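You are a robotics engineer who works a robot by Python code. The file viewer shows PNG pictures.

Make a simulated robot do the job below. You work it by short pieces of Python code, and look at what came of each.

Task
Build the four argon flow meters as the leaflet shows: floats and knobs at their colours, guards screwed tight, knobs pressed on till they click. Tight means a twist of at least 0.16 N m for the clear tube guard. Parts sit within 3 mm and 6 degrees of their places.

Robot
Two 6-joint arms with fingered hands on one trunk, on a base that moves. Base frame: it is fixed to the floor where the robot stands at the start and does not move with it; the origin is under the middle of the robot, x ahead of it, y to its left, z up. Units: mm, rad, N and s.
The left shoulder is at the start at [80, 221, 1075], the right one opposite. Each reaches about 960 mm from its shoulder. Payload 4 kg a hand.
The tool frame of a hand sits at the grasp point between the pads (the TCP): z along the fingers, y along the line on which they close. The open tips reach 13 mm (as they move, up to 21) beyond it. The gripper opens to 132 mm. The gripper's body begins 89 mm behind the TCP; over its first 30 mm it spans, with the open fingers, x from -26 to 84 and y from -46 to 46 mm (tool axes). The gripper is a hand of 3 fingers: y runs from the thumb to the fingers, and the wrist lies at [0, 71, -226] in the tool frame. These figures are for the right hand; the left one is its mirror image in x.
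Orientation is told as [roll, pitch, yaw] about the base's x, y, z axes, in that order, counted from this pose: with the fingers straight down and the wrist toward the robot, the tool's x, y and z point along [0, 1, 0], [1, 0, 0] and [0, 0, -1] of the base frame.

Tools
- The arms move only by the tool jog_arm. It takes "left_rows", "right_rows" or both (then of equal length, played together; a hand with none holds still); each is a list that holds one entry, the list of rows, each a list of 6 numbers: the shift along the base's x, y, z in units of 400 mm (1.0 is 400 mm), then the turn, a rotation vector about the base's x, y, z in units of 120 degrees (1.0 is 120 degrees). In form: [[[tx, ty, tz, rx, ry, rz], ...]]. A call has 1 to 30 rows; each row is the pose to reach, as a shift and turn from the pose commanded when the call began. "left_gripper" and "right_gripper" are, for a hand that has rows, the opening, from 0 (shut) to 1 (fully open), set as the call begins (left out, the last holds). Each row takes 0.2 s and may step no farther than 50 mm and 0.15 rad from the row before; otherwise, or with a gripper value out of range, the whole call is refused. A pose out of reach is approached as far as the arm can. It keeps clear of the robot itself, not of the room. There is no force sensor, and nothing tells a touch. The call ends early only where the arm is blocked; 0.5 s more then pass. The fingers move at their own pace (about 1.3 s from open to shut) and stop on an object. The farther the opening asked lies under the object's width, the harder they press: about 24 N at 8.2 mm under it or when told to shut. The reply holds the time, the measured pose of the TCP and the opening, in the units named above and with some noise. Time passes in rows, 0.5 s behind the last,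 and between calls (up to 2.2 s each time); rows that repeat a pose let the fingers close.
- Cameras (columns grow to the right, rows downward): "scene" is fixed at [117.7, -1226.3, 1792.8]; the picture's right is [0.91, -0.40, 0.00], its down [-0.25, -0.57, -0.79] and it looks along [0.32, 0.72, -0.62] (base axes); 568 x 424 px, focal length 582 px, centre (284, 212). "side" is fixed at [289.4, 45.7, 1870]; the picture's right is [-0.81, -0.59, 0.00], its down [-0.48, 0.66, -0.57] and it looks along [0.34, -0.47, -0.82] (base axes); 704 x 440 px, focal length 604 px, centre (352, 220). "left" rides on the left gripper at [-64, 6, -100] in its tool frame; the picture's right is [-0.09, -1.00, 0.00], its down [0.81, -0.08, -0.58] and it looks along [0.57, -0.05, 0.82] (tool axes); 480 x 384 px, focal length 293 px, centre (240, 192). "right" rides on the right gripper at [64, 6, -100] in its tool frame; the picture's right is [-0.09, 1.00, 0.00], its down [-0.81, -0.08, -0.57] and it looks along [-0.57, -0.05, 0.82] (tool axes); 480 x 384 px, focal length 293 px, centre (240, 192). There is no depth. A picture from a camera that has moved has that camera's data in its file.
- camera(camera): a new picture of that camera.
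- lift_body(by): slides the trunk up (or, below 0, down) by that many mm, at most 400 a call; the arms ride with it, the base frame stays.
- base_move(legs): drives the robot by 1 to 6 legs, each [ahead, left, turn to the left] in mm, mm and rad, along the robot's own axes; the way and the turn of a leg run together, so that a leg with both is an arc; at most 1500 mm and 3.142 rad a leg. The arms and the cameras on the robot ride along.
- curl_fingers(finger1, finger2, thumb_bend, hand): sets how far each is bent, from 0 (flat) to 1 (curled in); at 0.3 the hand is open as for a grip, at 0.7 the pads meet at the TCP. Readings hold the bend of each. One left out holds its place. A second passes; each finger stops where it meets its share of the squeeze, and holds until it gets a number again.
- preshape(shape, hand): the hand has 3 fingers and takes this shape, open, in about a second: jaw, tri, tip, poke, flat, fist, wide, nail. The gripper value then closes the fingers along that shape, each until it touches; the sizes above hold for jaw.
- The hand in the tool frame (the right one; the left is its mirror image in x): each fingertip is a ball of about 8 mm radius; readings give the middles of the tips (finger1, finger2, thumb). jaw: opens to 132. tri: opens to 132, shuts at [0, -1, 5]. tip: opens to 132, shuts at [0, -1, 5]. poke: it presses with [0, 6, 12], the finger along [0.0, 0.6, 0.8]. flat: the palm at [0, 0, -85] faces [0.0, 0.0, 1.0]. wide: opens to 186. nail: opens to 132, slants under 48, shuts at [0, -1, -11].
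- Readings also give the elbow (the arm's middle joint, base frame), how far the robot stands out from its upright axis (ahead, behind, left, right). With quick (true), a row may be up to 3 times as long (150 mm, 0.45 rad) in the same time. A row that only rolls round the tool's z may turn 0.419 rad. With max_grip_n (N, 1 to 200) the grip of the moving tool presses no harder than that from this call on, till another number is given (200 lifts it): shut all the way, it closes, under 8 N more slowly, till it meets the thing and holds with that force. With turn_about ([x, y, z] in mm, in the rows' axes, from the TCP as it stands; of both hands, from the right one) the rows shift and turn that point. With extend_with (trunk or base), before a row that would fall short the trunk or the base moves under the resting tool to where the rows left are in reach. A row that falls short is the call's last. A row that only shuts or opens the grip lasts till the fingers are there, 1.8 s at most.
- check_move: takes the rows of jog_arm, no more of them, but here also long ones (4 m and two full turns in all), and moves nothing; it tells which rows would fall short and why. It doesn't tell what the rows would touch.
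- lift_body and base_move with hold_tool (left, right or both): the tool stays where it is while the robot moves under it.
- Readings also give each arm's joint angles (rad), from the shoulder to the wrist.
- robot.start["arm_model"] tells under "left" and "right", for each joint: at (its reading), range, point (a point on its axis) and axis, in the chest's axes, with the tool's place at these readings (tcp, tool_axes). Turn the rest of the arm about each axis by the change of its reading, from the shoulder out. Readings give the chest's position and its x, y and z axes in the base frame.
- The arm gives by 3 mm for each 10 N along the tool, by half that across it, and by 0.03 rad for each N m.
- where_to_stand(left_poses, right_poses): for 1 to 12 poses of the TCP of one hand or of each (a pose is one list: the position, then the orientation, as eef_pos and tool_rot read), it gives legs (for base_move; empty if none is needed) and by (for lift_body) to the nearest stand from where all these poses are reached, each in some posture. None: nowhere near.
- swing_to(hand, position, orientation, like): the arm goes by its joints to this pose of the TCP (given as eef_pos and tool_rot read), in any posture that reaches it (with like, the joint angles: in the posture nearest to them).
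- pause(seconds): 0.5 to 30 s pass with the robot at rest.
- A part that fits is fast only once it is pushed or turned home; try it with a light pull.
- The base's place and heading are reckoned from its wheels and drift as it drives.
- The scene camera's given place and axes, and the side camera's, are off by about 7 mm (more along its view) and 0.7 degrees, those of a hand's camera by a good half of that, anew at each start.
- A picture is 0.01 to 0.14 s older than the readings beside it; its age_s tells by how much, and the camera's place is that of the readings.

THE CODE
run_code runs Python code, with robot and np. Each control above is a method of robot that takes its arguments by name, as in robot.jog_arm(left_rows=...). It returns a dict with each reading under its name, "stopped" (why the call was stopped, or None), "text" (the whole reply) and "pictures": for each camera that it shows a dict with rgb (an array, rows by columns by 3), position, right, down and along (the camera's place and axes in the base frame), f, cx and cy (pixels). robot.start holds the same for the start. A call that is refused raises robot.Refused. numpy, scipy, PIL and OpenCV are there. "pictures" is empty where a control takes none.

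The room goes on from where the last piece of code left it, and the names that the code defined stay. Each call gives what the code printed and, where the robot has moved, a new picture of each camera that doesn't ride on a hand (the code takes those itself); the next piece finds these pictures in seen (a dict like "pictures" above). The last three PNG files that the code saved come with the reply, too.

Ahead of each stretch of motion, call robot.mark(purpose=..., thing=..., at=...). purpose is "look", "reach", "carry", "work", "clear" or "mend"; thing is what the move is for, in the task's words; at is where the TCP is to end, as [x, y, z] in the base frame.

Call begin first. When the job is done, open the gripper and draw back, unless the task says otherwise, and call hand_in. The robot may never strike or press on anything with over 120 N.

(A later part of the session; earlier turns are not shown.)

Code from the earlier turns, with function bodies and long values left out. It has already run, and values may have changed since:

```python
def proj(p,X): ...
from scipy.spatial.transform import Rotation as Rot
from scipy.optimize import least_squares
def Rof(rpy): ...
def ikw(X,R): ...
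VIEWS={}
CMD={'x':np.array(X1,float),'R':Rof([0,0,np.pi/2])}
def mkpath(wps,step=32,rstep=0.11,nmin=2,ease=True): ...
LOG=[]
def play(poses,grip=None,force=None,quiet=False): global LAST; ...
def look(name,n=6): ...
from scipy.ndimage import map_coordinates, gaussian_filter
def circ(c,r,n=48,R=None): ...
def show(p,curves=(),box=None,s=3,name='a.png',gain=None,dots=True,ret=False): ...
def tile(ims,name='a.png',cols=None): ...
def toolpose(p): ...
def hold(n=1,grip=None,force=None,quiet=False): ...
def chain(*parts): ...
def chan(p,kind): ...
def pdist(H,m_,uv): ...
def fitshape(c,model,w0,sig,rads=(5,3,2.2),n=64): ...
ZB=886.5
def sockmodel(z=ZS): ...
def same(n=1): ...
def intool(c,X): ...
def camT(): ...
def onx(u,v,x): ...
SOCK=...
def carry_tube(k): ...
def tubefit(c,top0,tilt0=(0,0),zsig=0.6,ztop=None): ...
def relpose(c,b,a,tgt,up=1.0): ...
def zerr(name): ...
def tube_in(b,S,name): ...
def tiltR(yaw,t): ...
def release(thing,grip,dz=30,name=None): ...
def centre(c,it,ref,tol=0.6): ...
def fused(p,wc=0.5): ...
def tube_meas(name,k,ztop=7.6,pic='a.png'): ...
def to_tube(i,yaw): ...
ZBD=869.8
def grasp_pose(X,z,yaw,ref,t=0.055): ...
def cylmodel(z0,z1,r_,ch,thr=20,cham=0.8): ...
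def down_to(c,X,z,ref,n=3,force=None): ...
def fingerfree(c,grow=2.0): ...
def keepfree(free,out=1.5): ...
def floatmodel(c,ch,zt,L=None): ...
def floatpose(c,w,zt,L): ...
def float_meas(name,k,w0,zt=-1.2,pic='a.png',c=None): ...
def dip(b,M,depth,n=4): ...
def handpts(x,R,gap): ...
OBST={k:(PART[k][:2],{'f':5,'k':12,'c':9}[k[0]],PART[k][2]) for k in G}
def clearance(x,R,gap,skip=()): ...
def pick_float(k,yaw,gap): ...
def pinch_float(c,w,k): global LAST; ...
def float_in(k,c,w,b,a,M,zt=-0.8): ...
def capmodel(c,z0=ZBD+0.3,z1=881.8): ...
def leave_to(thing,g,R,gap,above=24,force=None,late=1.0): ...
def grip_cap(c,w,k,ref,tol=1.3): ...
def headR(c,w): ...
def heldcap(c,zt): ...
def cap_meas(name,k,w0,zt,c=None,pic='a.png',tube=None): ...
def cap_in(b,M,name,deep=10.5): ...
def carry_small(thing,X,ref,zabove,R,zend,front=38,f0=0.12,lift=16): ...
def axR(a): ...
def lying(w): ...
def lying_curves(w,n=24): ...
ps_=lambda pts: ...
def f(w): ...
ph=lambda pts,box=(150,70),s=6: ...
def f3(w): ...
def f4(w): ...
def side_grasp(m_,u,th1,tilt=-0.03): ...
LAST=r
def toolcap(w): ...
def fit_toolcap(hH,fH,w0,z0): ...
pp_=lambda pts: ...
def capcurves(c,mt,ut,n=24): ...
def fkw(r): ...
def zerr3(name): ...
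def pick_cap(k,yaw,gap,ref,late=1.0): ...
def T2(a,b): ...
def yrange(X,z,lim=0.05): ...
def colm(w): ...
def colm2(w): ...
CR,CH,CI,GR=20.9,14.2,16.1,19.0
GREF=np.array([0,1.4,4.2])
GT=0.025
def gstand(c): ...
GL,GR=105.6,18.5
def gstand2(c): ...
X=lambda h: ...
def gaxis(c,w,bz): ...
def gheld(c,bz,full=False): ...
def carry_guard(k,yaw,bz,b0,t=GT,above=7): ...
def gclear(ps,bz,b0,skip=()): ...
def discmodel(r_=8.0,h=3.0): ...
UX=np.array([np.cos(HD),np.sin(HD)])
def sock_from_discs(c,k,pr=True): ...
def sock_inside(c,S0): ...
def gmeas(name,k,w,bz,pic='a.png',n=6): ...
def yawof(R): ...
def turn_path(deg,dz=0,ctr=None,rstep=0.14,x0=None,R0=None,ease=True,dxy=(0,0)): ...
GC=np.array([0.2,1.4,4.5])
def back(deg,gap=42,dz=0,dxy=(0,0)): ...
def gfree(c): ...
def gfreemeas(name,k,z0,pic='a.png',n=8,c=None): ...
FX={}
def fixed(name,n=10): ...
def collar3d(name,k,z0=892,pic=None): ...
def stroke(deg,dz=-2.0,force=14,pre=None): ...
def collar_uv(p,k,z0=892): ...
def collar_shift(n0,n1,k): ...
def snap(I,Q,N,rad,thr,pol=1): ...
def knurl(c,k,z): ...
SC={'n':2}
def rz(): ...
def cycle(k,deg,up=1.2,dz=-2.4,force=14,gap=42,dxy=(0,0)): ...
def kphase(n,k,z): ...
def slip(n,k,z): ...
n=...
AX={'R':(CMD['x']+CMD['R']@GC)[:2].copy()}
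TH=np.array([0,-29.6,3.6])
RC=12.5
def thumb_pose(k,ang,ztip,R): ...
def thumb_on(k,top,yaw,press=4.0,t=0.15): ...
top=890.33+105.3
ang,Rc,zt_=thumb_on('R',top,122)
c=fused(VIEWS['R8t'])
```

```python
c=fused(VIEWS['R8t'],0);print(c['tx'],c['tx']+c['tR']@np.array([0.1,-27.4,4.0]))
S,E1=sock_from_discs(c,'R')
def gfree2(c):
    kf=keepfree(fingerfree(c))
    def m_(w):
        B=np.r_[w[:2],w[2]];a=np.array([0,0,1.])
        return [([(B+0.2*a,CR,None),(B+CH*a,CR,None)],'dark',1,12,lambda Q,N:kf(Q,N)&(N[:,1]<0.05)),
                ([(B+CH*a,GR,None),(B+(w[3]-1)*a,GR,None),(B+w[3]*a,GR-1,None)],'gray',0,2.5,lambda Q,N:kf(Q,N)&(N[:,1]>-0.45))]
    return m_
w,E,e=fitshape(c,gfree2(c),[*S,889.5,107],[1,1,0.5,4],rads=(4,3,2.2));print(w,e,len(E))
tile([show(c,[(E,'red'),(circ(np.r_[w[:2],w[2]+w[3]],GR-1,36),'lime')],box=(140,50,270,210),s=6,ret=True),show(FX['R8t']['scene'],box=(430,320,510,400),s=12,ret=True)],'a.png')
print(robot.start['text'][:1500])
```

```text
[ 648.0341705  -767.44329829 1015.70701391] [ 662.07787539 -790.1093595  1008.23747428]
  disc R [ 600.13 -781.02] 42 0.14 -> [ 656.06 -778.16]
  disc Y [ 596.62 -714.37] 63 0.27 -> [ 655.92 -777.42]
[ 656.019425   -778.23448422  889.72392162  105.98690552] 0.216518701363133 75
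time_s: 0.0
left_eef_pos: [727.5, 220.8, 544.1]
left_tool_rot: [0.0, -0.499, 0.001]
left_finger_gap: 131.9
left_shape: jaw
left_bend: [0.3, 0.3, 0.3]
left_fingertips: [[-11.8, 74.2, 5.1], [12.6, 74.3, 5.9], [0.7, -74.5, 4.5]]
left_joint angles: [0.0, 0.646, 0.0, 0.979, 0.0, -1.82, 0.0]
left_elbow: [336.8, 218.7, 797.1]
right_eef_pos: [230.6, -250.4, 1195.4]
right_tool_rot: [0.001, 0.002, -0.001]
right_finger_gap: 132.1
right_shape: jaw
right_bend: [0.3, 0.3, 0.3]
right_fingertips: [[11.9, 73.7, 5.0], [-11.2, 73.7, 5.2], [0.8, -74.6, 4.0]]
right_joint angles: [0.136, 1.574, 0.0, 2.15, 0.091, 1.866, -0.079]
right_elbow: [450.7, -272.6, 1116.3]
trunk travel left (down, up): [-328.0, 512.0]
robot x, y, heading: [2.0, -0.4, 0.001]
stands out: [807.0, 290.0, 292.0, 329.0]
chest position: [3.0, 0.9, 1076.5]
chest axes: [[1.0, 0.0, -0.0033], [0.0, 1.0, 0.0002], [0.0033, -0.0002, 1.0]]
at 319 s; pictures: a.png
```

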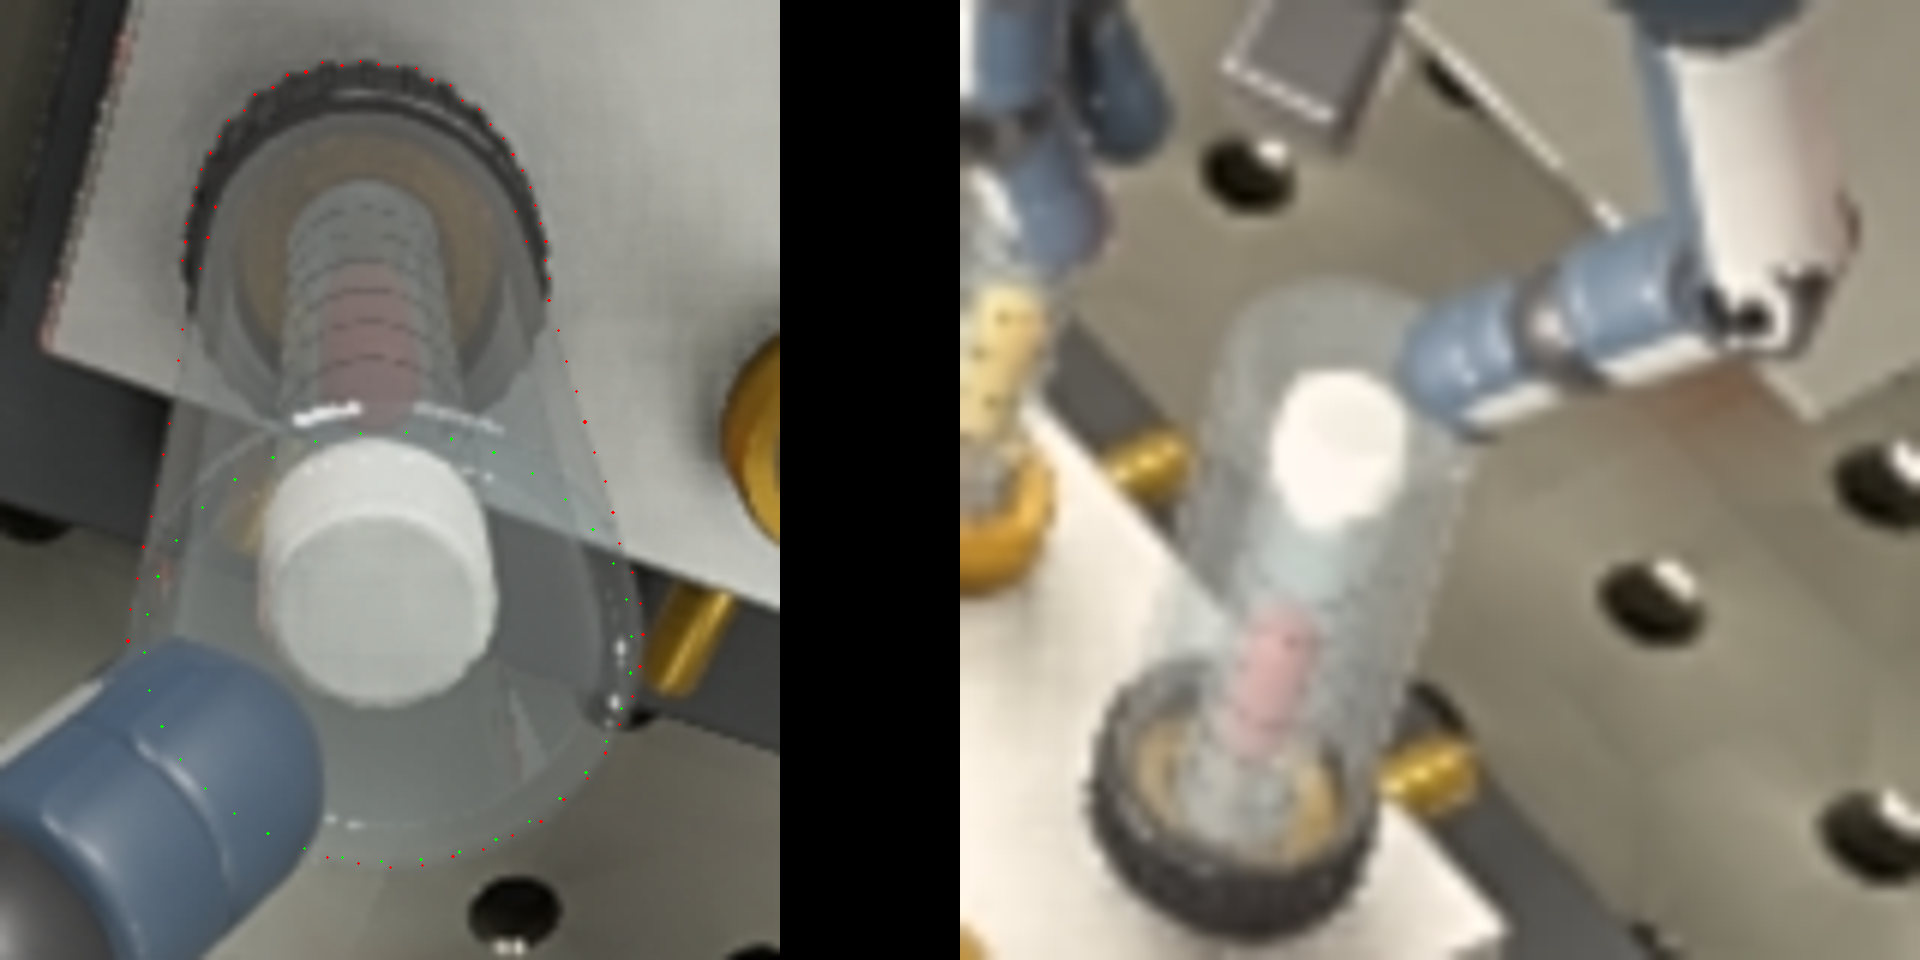

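```python
def crank(k,ang,R,z0,turns,rc=11.5,n=12,pitch=1.6,first=True):
    N=int(round(turns*n));ps=[]
    P=lambda a_,z,r_:(np.r_[AX[k]+r_*np.array([np.cos(a_),np.sin(a_)]),z]-R@TH,R)
    if first: ps.append(P(ang,z0,rc))
    for i in range(1,N+1): ps.append(P(ang-2*np.pi*i/n,z0-pitch*i/n,rc))
    r=play(ps);return ang-2*np.pi*N/n,z0-pitch*N/n
ang,zt_=crank('R',ang,Rc,zt_+4.3,1.0);print(zerr3('R9t'),LAST['right_fingertips']);fixed('R9t');print(collar3d('R9t','R'),collar_shift('R8t','R9t','R'))
c=fused(VIEWS['R9t'],0);print(c['tx']+c['tR']@np.array(LAST['right_fingertips'][2]));show(c,box=(60,20,380,280),s=3,name='a.png')
```

```text
t=322.6 n=13 cmd=[ 646.7 -763.5 1010.3] err=[2.6 3.2 5.2] rot=[-0.006 -0.011  0.007] gap=41.0 mg=0.25 
(6.1386629275418345, array([6.7, 5.2, 6.5])) [[11.7, 27.8, 5.4], [-11.8, 28.9, 4.9], [-0.4, -28.8, 3.2]]
(array([ 655.7 , -779.41,  889.86]), [28, 25]) (array([ 0.11, -0.18, -0.58]), array([ 0.01, -0.01,  0.01,  0.01]))
[ 663.25915474 -784.7445221  1009.10893514]
at 323 s; pictures: scene, side, a.png
```

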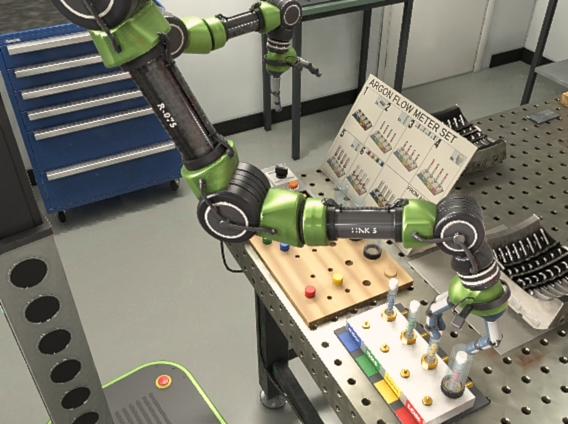

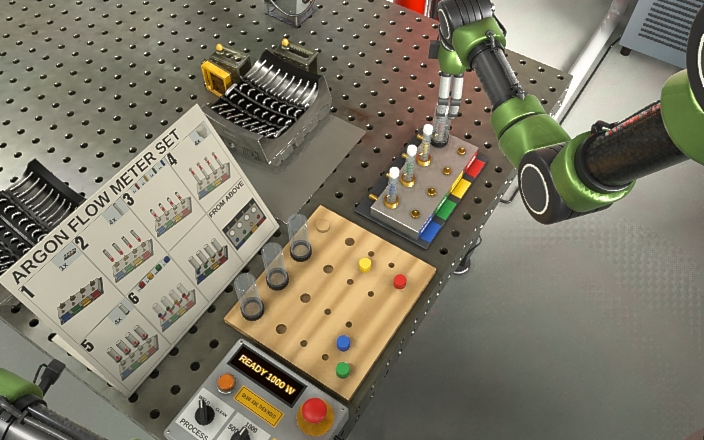

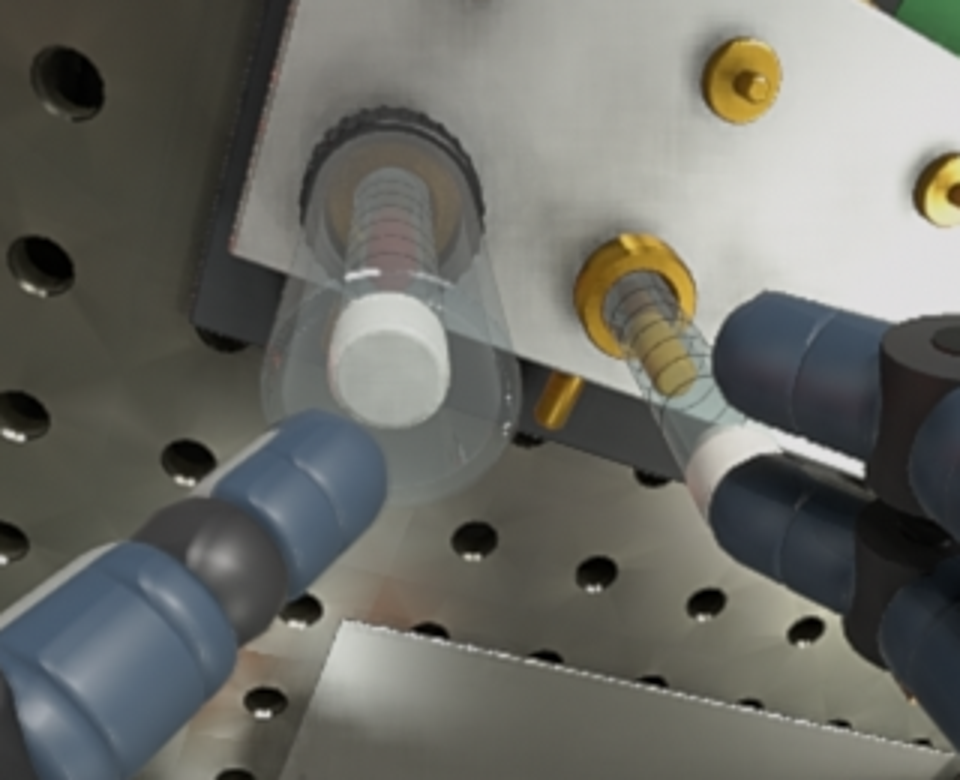

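```python
top=889.86+105.5
R=tiltR(124,GT);g=np.r_[AX['R'],top-10.5]-R@GC
robot.mark(purpose='reach',thing='clear tube guard',at=g.tolist())
ps=chain(lambda:[(CMD['x']+[0,0,8],CMD['R'])],lambda:mkpath([(g+[0,0,24],R),(g,R)],step=14,rstep=0.06))
r=play(ps);SC['n']=10;n='R10'
look(n+'o',6);fixed(n+'o');print(collar3d(n+'o','R'),rz(),zerr3('tmp'))
c,wg,it=gfreemeas(n+'o','R',889.5,c=fused(VIEWS[n+'o']))
```

```text
t=324.5 n=6 cmd=[ 656.8 -779.3  989.3] err=[ 0.1 -0.3 -0.2] rot=[ 0.     0.001 -0.001] gap=41.7 mg=0.25 
(array([ 655.71, -779.44,  889.85]), [28, 24]) [ 0.0007 -0.0012  0.0011] (0.38271589224916625, array([ 0.5, -0.2,  0.8]))
R10o guard [ 6.5587e+02 -7.7803e+02  8.9093e+02 -2.2000e-01  5.0000e-02] 0.19 76 S [ 656.12 -777.54] grip pt in tool [-0.21  1.55  1.91] tx [ 656.4 -779.4  989.4]
at 324 s; pictures: scene, side, a.png
```

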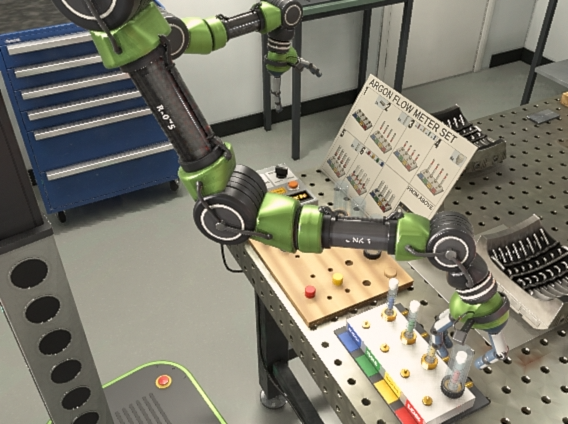

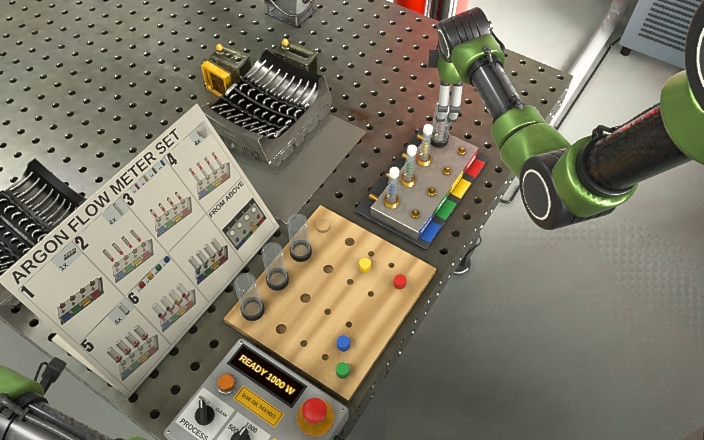

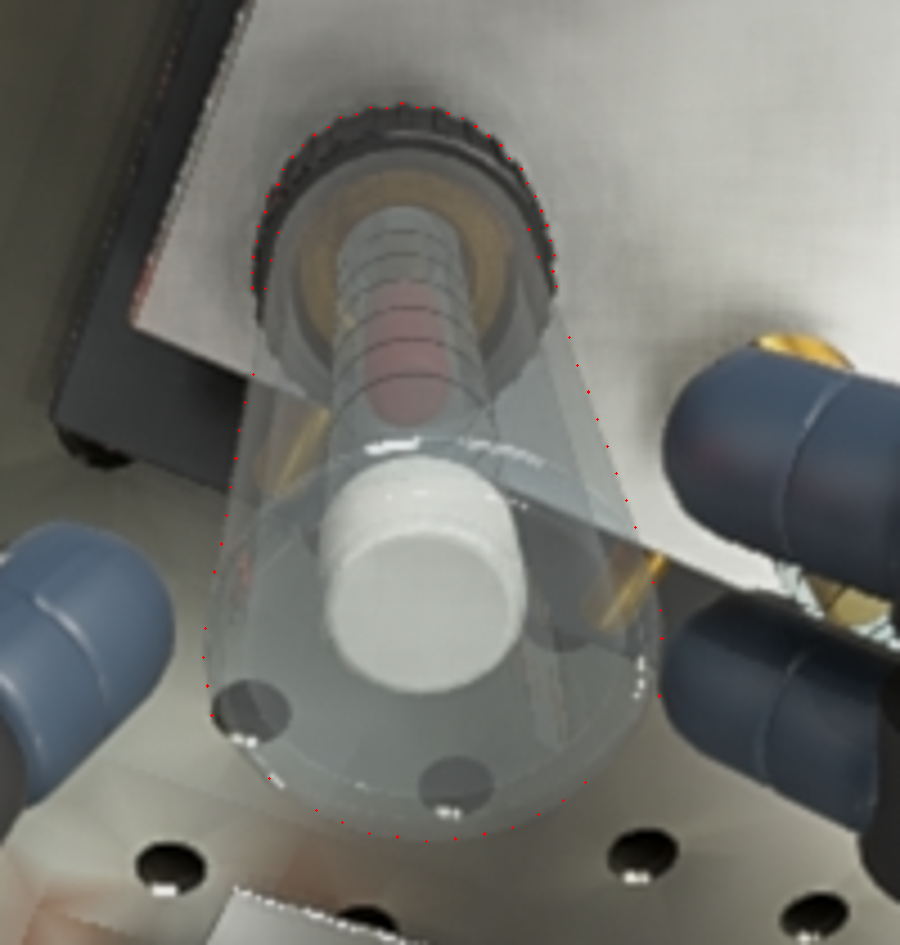

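```python
robot.mark(purpose='work',thing='clear tube guard',at=CMD['x'].tolist())
r=stroke(-56,-0.5,14);look(n+'c',6);fixed(n+'c');z1=collar3d(n+'c','R')[0]
print(n,'after: collar',z1,'shift',collar_shift(n+'o',n+'c','R')[0],'rz',rz(),zerr3('tmp')[1],r['right_fingertips'],slip(n,'R',889))
tile([show(VIEWS[n+'o'],box=(170,50,320,250),s=4,ret=True),show(VIEWS[n+'c'],box=(170,50,320,250),s=4,ret=True)],'a.png')
```

```text
t=327.6 n=9 cmd=[ 655.4 -779.6  988.8] err=[-0.7 -0.6 -1.5] rot=[-0.001  0.001 -0.001] gap=29.8 mg=0.27 
R10 after: collar [ 655.66 -779.49  889.42] shift [-0.12  0.01 -0.26] rz [-0.0009 -0.0008  0.001 ] [-1.8 -1.5  0.4] [[12.6, 23.2, 4.8], [-11.5, 21.6, 4.8], [0.2, -22.3, 4.4]] (1.4, 110, 132)
at 328 s; pictures: scene, side, a.png
```

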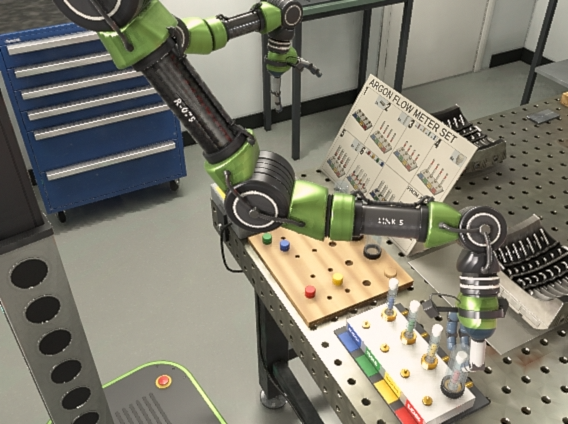

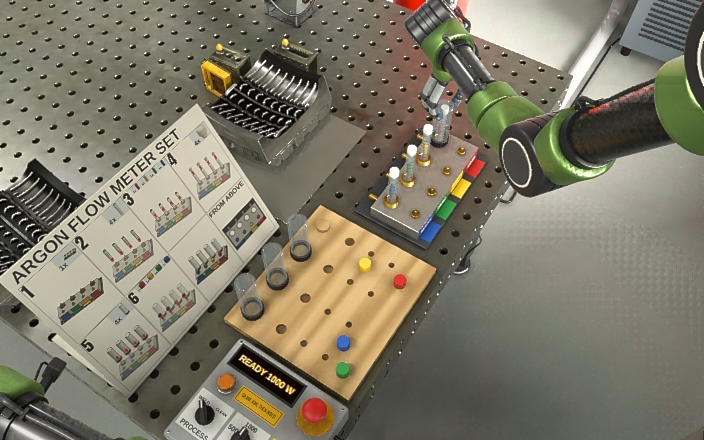

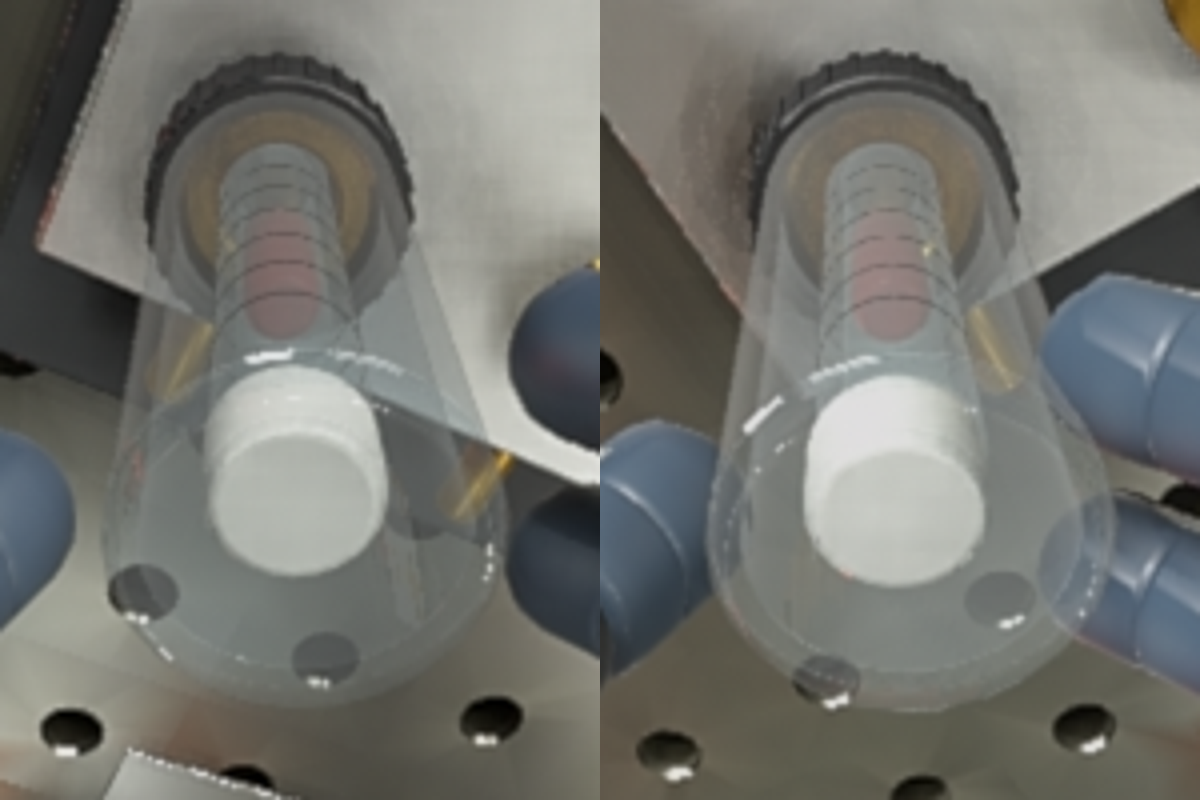

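```python
def after(n,k,prev):
    look(n,6);fixed(n);z1=collar3d(n,k,z0=890)[0];sh=collar_shift(prev,n,k)[0];a_,m0=kphase(prev,k,z1[2]-0.5);b_,m1=kphase(n,k,z1[2]-0.5);per=360/28;sl=(b_-a_+per/2)%per-per/2;q=rz()
    print(n,'collar',z1,'shift',sh,'knurl',round(sl,1),int(m0),int(m1),'rz',q,'ze',zerr3('tmp')[1],np.round(LAST['right_fingertips'],0).tolist());return z1,sh,sl,q
r=play(turn_path(-56,-0.3,rstep=0.148));after('R10d','R','R10c')
def cyc(k,deg,up=0.3,dz=-0.9,force=14,gap=42,dxy=(0,0),fwd=None):
    SC['n']+=1;n=f"{k}{SC['n']}"
    play(chain(same,lambda:turn_path(deg,up,dxy=dxy,rstep=0.147)),grip=gap,quiet=True);look(n+'o',6);fixed(n+'o')
    play(chain(same,lambda:turn_path(-(fwd or deg),dz,rstep=0.147)),grip=0,force=force,quiet=True)
    return (n,)+after(n+'c',k,n+'o')
for i in range(2):
    n,z1,sh,sl,q=cyc('R',113)
    if sh[2]>-0.4 or q.mean()>0.004: break
tile([show(VIEWS[n+'o'],box=(170,50,320,250),s=4,ret=True),show(VIEWS[n+'c'],box=(170,50,320,250),s=4,ret=True)],'a.png')
```

```text
t=329.7 n=8 cmd=[ 654.4 -778.6  988.5] err=[-0.2 -1.2 -0.9] rot=[ 0.    -0.002 -0.004] gap=29.8 mg=0.12 
R10d collar [ 655.73 -779.49  889.21] shift [ 0.11  0.13 -0.28] knurl 0.5 135 123 rz [-0.0043 -0.0044 -0.0034] ze [-1.  -0.9  0.4] [[13.0, 23.0, 5.0], [-12.0, 22.0, 5.0], [0.0, -22.0, 4.0]]
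R11c collar [ 655.81 -779.45  888.7 ] shift [ 0.02  0.02 -0.34] knurl 4.7 141 100 rz [-0.0028 -0.0015 -0.0007] ze [-1.  -0.9  1.3] [[12.0, 22.0, 5.0], [-12.0, 23.0, 5.0], [-0.0, -22.0, 4.0]]
at 339 s; pictures: scene, side, a.png
```

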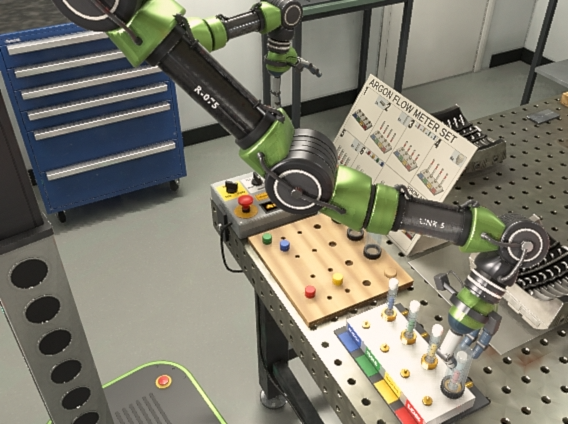

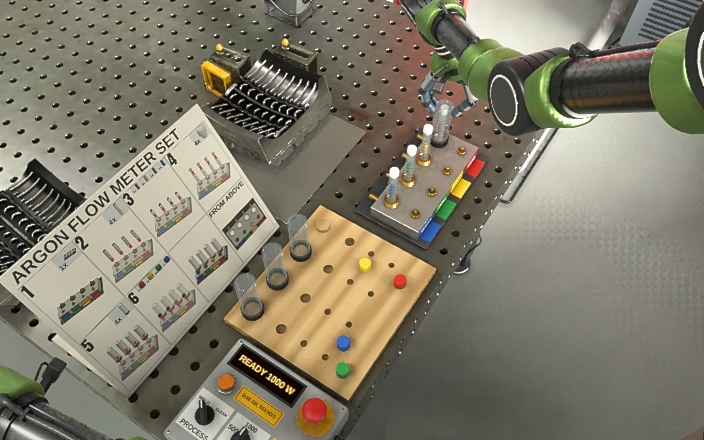

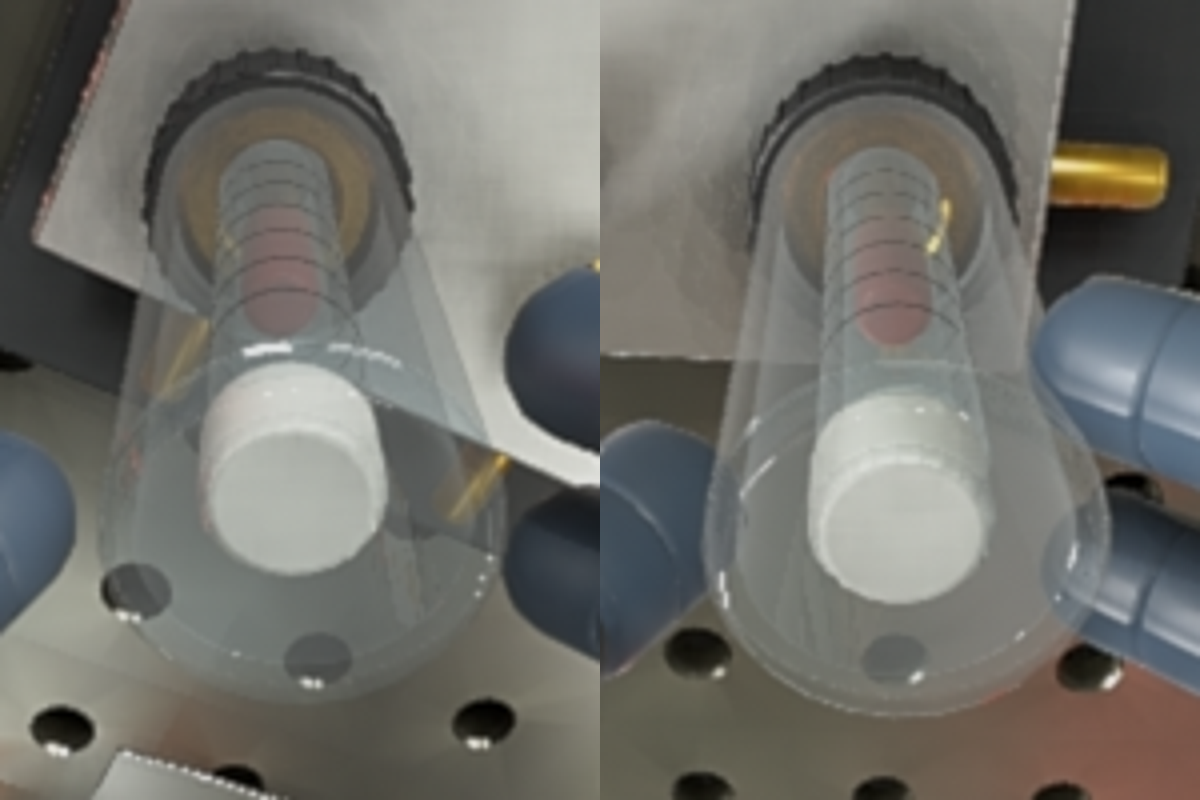

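```python
n,z1,sh,sl,q=cyc('R',113)
tile([show(VIEWS[n+'o'],box=(170,50,320,250),s=4,ret=True),show(VIEWS[n+'c'],box=(170,50,320,250),s=4,ret=True)],'a.png')
```

```text
R12c collar [ 656.14 -779.97  888.69] shift [ 0.46 -0.49 -0.11] knurl 2.7 114 123 rz [0.0123 0.0148 0.0139] ze [-1.  -1.1  0.2] [[12.0, 6.0, 2.0], [-12.0, 26.0, 6.0], [0.0, -19.0, 4.0]]
at 347 s; pictures: scene, side, a.png
```

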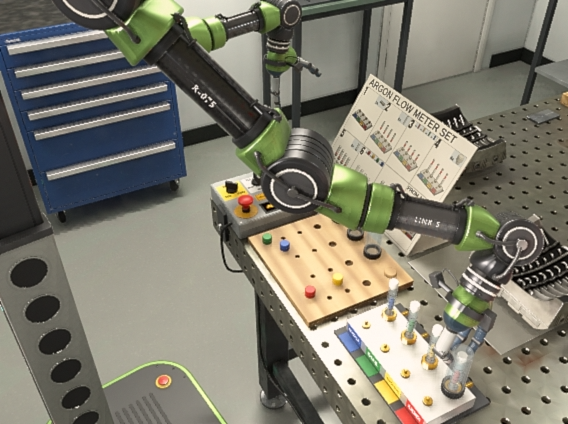

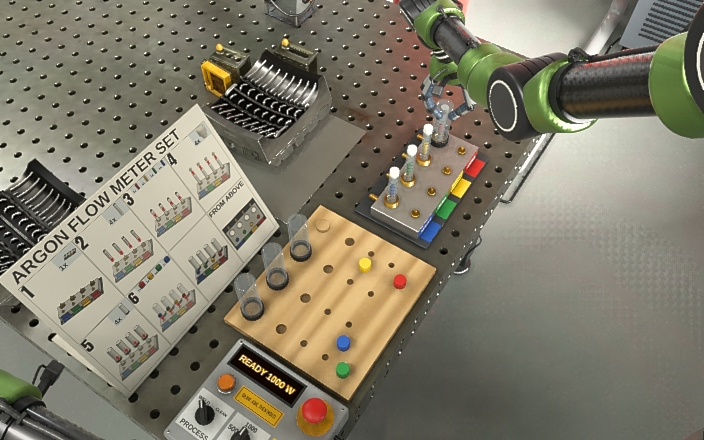

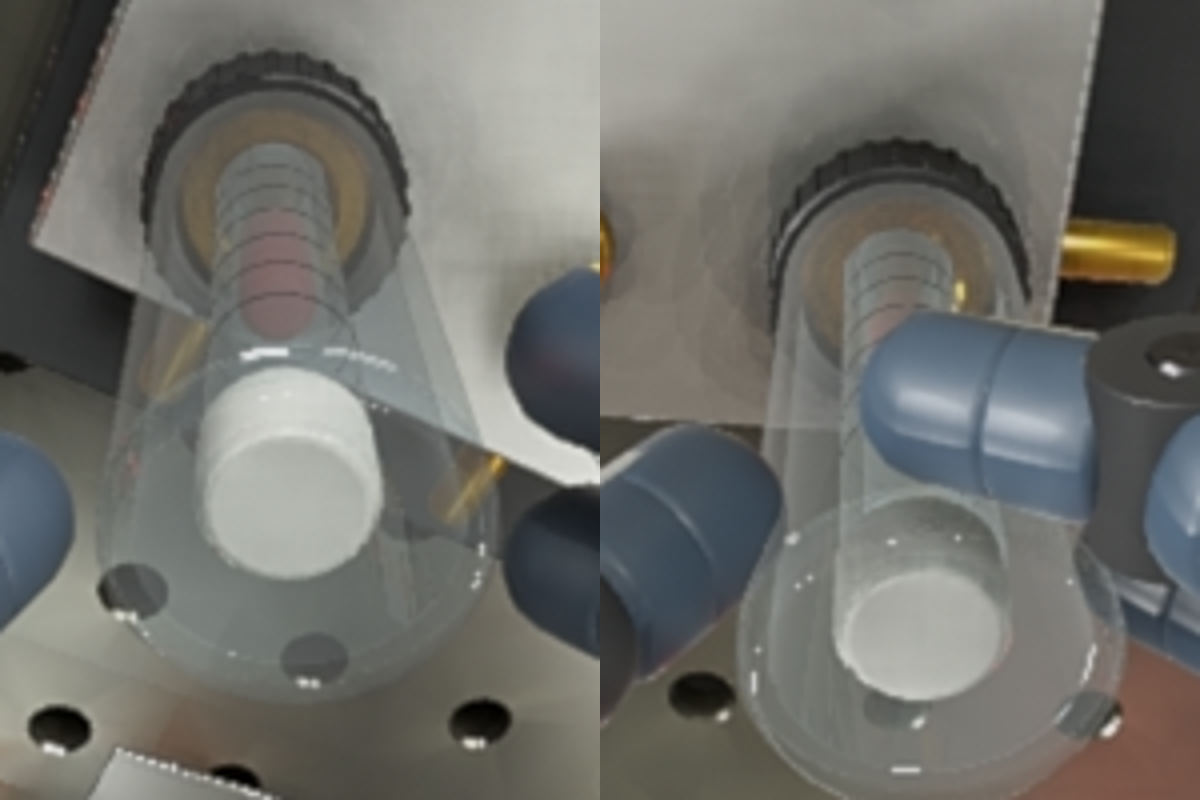

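```python
print(LOG[-1][2],LOG[-1][3],LOG[-2][2],LOG[-3][2],LOG[-3][3]);print(LAST['right_fingertips'],LAST['right_finger_gap'],LAST['stopped'])
c=fused(VIEWS['R12c'],0);print(intool(c,np.r_[AX['R'],984]))
tile([show(VIEWS['R12c'],s=2,ret=True),show(FX['R12c']['scene'],box=(400,300,520,424),s=6,ret=True)],'a.png')
```

```text
[-3.79156031  9.7339416  -1.12359747] [0.00749727 0.00779446 0.01475833] [-0.86009396  0.04782326 -0.22359747] [-0.39156031  0.5339416  -0.92359747] [-0.00314122  0.00035686 -0.001513  ]
[[12.2, 5.7, 1.8], [-12.4, 25.6, 6.2], [0.3, -19.2, 3.5]] 24.6 None
[-10.35664175   4.01440969   2.27627521]
at 347 s; pictures: a.png
```

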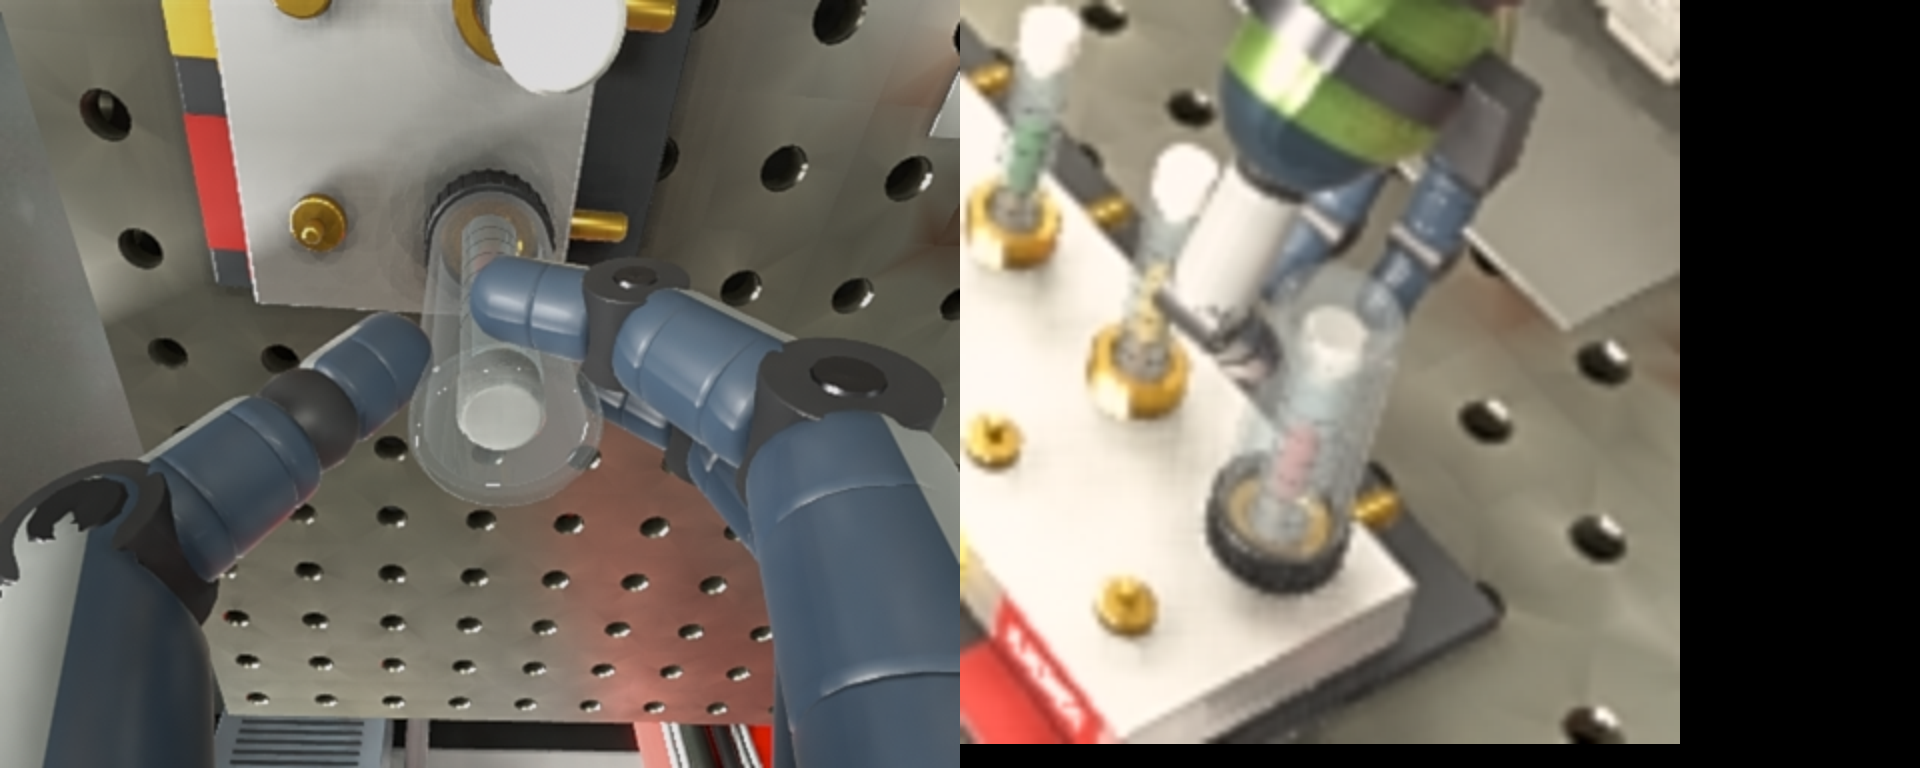

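```python
def wphase(n,k,z,wc=0.0):
    th,P=knurl(fused(VIEWS[n],wc),k,z);F=(P*np.exp(-1j*28*th)).sum();return round(float((-np.degrees(np.angle(F))/28)%(360/28)),1),int(abs(F))
print([(n,wphase(n,'R',888.2)) for n in('R10d','R11o','R11c','R12o','R12c')])
robot.mark(purpose='clear',thing='clear tube guard',at=(CMD['x']+[0,0,26]).tolist())
x=CMD['x'].copy();R=CMD['R'];e=np.array([-3.5,9.3,0])
r=play([(x+0.55*e,R),(x+e,R)]);look('R13u',6);print(wphase('R13u','R',888.2),r['right_fingertips'],rz())
r=hold(1,grip=54);look('R13o',6);fixed('R13o');print(wphase('R13o','R',888.2),r['right_fingertips'],rz(),collar3d('R13o','R',z0=889))
c=fused(VIEWS['R13o']);print(intool(c,np.r_[AX['R'],984]));show(c,s=2,name='a.png')
```

```text
[('R10d', (11.5, 117)), ('R11o', (12.2, 144)), ('R11c', (10.2, 97)), ('R12o', (11.5, 113)), ('R12c', (0.4, 82))]
t=348.1 n=2 cmd=[ 650.9 -769.3  987.3] err=[-0.9  2.2 -1.4] rot=[0.001 0.    0.008] gap=24.0 mg=0.12 
(0.3, 83) [[12.5, 7.2, 1.7], [-12.4, 25.6, 6.2], [0.3, -18.5, 1.8]] [0.0059 0.0076 0.0055]
t=349.5 n=1 cmd=[ 650.9 -769.3  987.3] err=[ 0.1  0.5 -1.4] rot=[-0.001 -0.     0.001] gap=53.9 mg=0.10 
(0.0, 75) [[12.0, 35.6, 5.4], [-12.0, 35.7, 6.1], [-0.1, -34.5, 4.0]] [-0.0006  0.0005  0.0004] (array([ 656.15, -779.96,  888.67]), [28, 25])
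[-9.98190707  3.22710196  2.7244359 ]
at 350 s; pictures: scene, side, a.png
```

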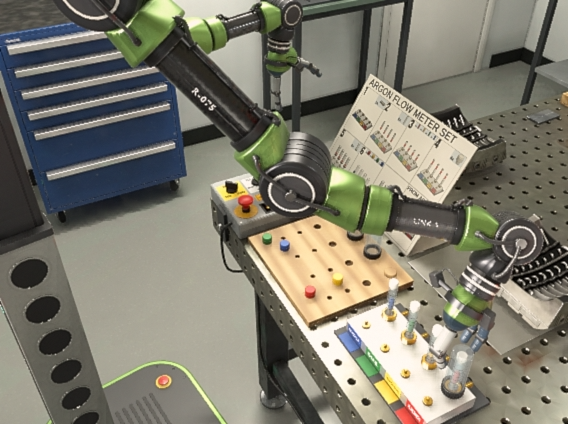

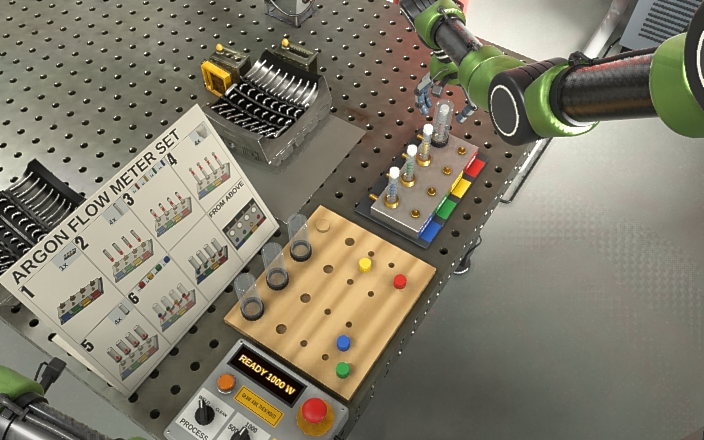

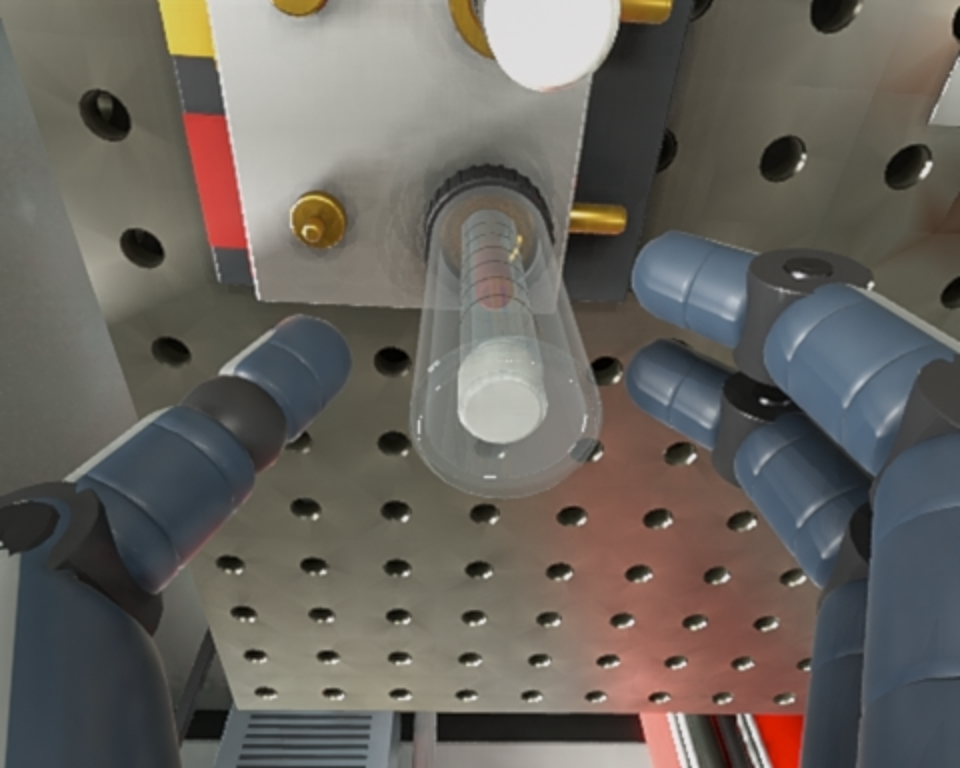

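```python
def patch_shift(n0,n1,X,rad=7):
    A=[];b=[]
    for cam in('scene','side'):
        p0_,p1_=FX[n0][cam],FX[n1][cam];uv=proj(p0_,np.array(X)[None])[0];yy,xx=np.mgrid[-rad:rad+1,-rad:rad+1]
        I0,I1=[gaussian_filter(chan(p_,'brass'),0.7) for p_ in(p0_,p1_)]
        S_=lambda I,d:map_coordinates(I,[yy+uv[1]-.5+d[1],xx+uv[0]-.5+d[0]],order=3,prefilter=False).ravel()
        T_=S_(I0,[0,0]);s=least_squares(lambda v:(S_(I1,v[:2])*v[2]+v[3]-T_)/5,[0,0,1,0],loss='soft_l1')
        A.append(np.array([(proj(p0_,(np.array(X)+e_)[None])-uv)[0] for e_ in np.eye(3)[:2]]).T);b.append(s.x[:2])
    return [np.linalg.solve(a_,b_).round(2) for a_,b_ in zip(A,b)]
for k in 'RYGB':
    D=np.r_[SOCK[k][:2]-56*UX,ZB+4];print(k,'R1->R11c',patch_shift('R1','R11c',D),'R11c->R13o',patch_shift('R11c','R13o',D))
tile([show(FX[n]['scene'],box=(335,270,500,424),s=5,ret=True) for n in('R11c','R13o')],'a.png')
```

```text
R R1->R11c [array([ 0.01, -0.  ]), array([-0.02, -0.02])] R11c->R13o [array([ 0.53, -0.56]), array([-0.2 , -0.56])]
Y R1->R11c [array([-0.01, -0.05]), array([-0.01, -0.01])] R11c->R13o [array([ 0.16, -0.66]), array([ 0.19, -0.76])]
G R1->R11c [array([-0.02,  0.01]), array([ 0.02, -0.12])] R11c->R13o [array([ 0.33, -0.25]), array([ 0.39, -0.67])]
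B R1->R11c [array([0.03, 0.04]), array([-0.02, -0.01])] R11c->R13o [array([-0.12, -0.53]), array([ 0.19, -0.75])]
at 350 s; pictures: a.png
```

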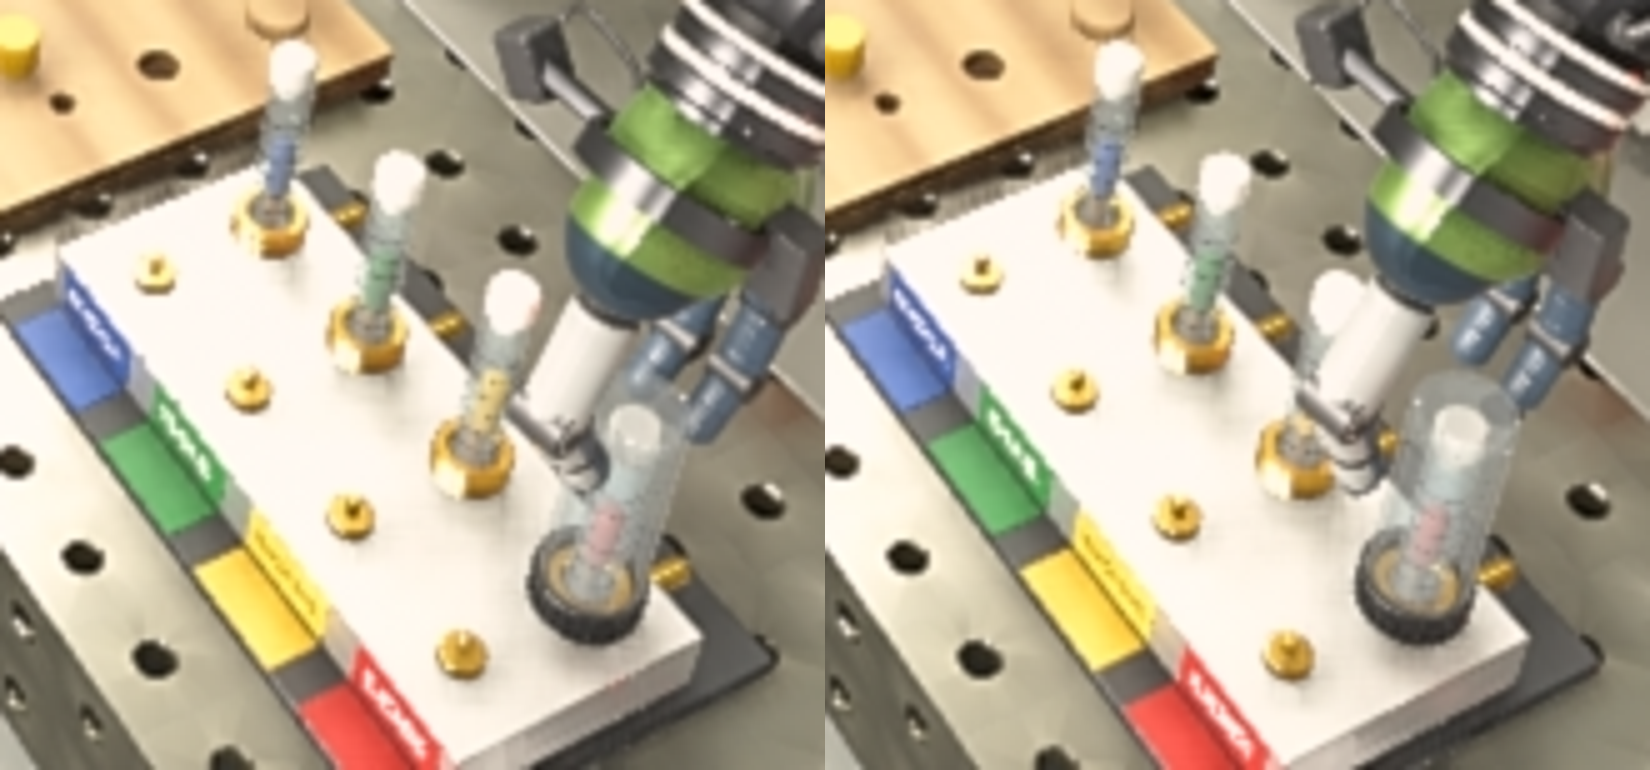

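```python
for k in 'RYGB':
    SOCK[k]=np.array(SOCK[k],float);SOCK[k][:2]+=[0.4,-0.4];OBST['t'+k]=(SOCK[k][:2].copy(),9,988.5)
OBST['tR']=(SOCK['R'][:2].copy(),18.5,994.3)
for t_ in(0.025,0.05):
  for k in 'YGB':
    ok=[y for y in range(0,170) if min(ikw(np.r_[SOCK[k][:2],z]-tiltR(y,t_)@GC,tiltR(y,t_))[1] for z in(983,990))>0.085 and ikw(np.r_[SOCK[k][:2],985],tiltR(y,t_))[0][6]<0];print(t_,k,min(ok),max(ok),round(ikw(np.r_[SOCK[k][:2],1097],tiltR(max(ok),t_))[1],3))
GT=0.04
def to_guard(kg,xy,yaw,first,gap=44):
    g,R=grasp_pose(xy,ZBD+GL-8.5,yaw,GREF,GT)
    x=CMD['x'].copy();robot.mark(purpose='reach',thing='clear tube guard',at=g.tolist())
    rv=Rot.from_matrix(R@CMD['R'].T).as_rotvec();Rk=lambda f_,R0_=CMD['R']:Rot.from_rotvec(f_*rv).as_matrix()@R0_
    d=g-x;wps=[(np.r_[x[:2]+0.42*d[:2]+[-8,0],x[2]+2],Rk(first)),(np.r_[g[:2]+[-8,-38],1010],Rk(0.97)),(g+[0,0,26],R)]
    ps=mkpath(wps,step=34,rstep=0.12);cl=min(clearance(a_,b_,gap) for a_,b_ in ps);mg=min(ikw(*p_)[1] for p_ in ps);print(len(ps),'clear',cl,'margin',round(mg,2));assert cl[0]>5
    r=play(ps,grip=gap)
    c=fused(look(kg+'_0',6));w,E,e=fitshape(c,gstand(c),[*xy,GL,GR],[3,3,1,0.3],rads=(5,3,2.2));print(w.round(2),round(e,2),len(E),zerr3('tmp'))
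    show(c,[(E,'red')],box=(120,20,360,240),s=3.5,name='a.png');return c,w
ps=turn_path(26,27,ctr=[-10,3.2,4.5]);print(min(ikw(*p_)[1] for p_ in ps),min(clearance(a_,b_,54) for a_,b_ in ps))
```

```text
0.025 Y 30 137 0.053
0.025 G 43 143 0.061
0.025 B 54 151 0.049
0.05 Y 29 137 0.05
0.05 G 42 143 0.057
0.05 B 53 151 0.045
0.10367291897272546 (5.4, 'tR')
at 350 s; pictures: none, as the robot has not moved
```

```python
play(turn_path(26,27,ctr=[-10,3.2,4.5]))
c,w=to_guard('g3',[723.0,-386.9],133,0.55)
```

```text
t=351.1 n=5 cmd=[ 647.4 -772.6 1014.3] err=[-0.2  1.   0.1] rot=[-0.003  0.003  0.005] gap=54.6 mg=0.10 
17 clear (9.9, 'g3') margin 0.21
t=355.0 n=17 cmd=[ 724.1 -388.   997. ] err=[-0.6  0.1  1. ] rot=[ 0.002  0.005 -0.001] gap=44.9 mg=0.21 
[ 724.22 -387.3   105.06   18.54] 0.24 76 (1.83041220906163, array([0.3, 1. , 4.2]))
at 355 s; pictures: scene, side, a.png
```

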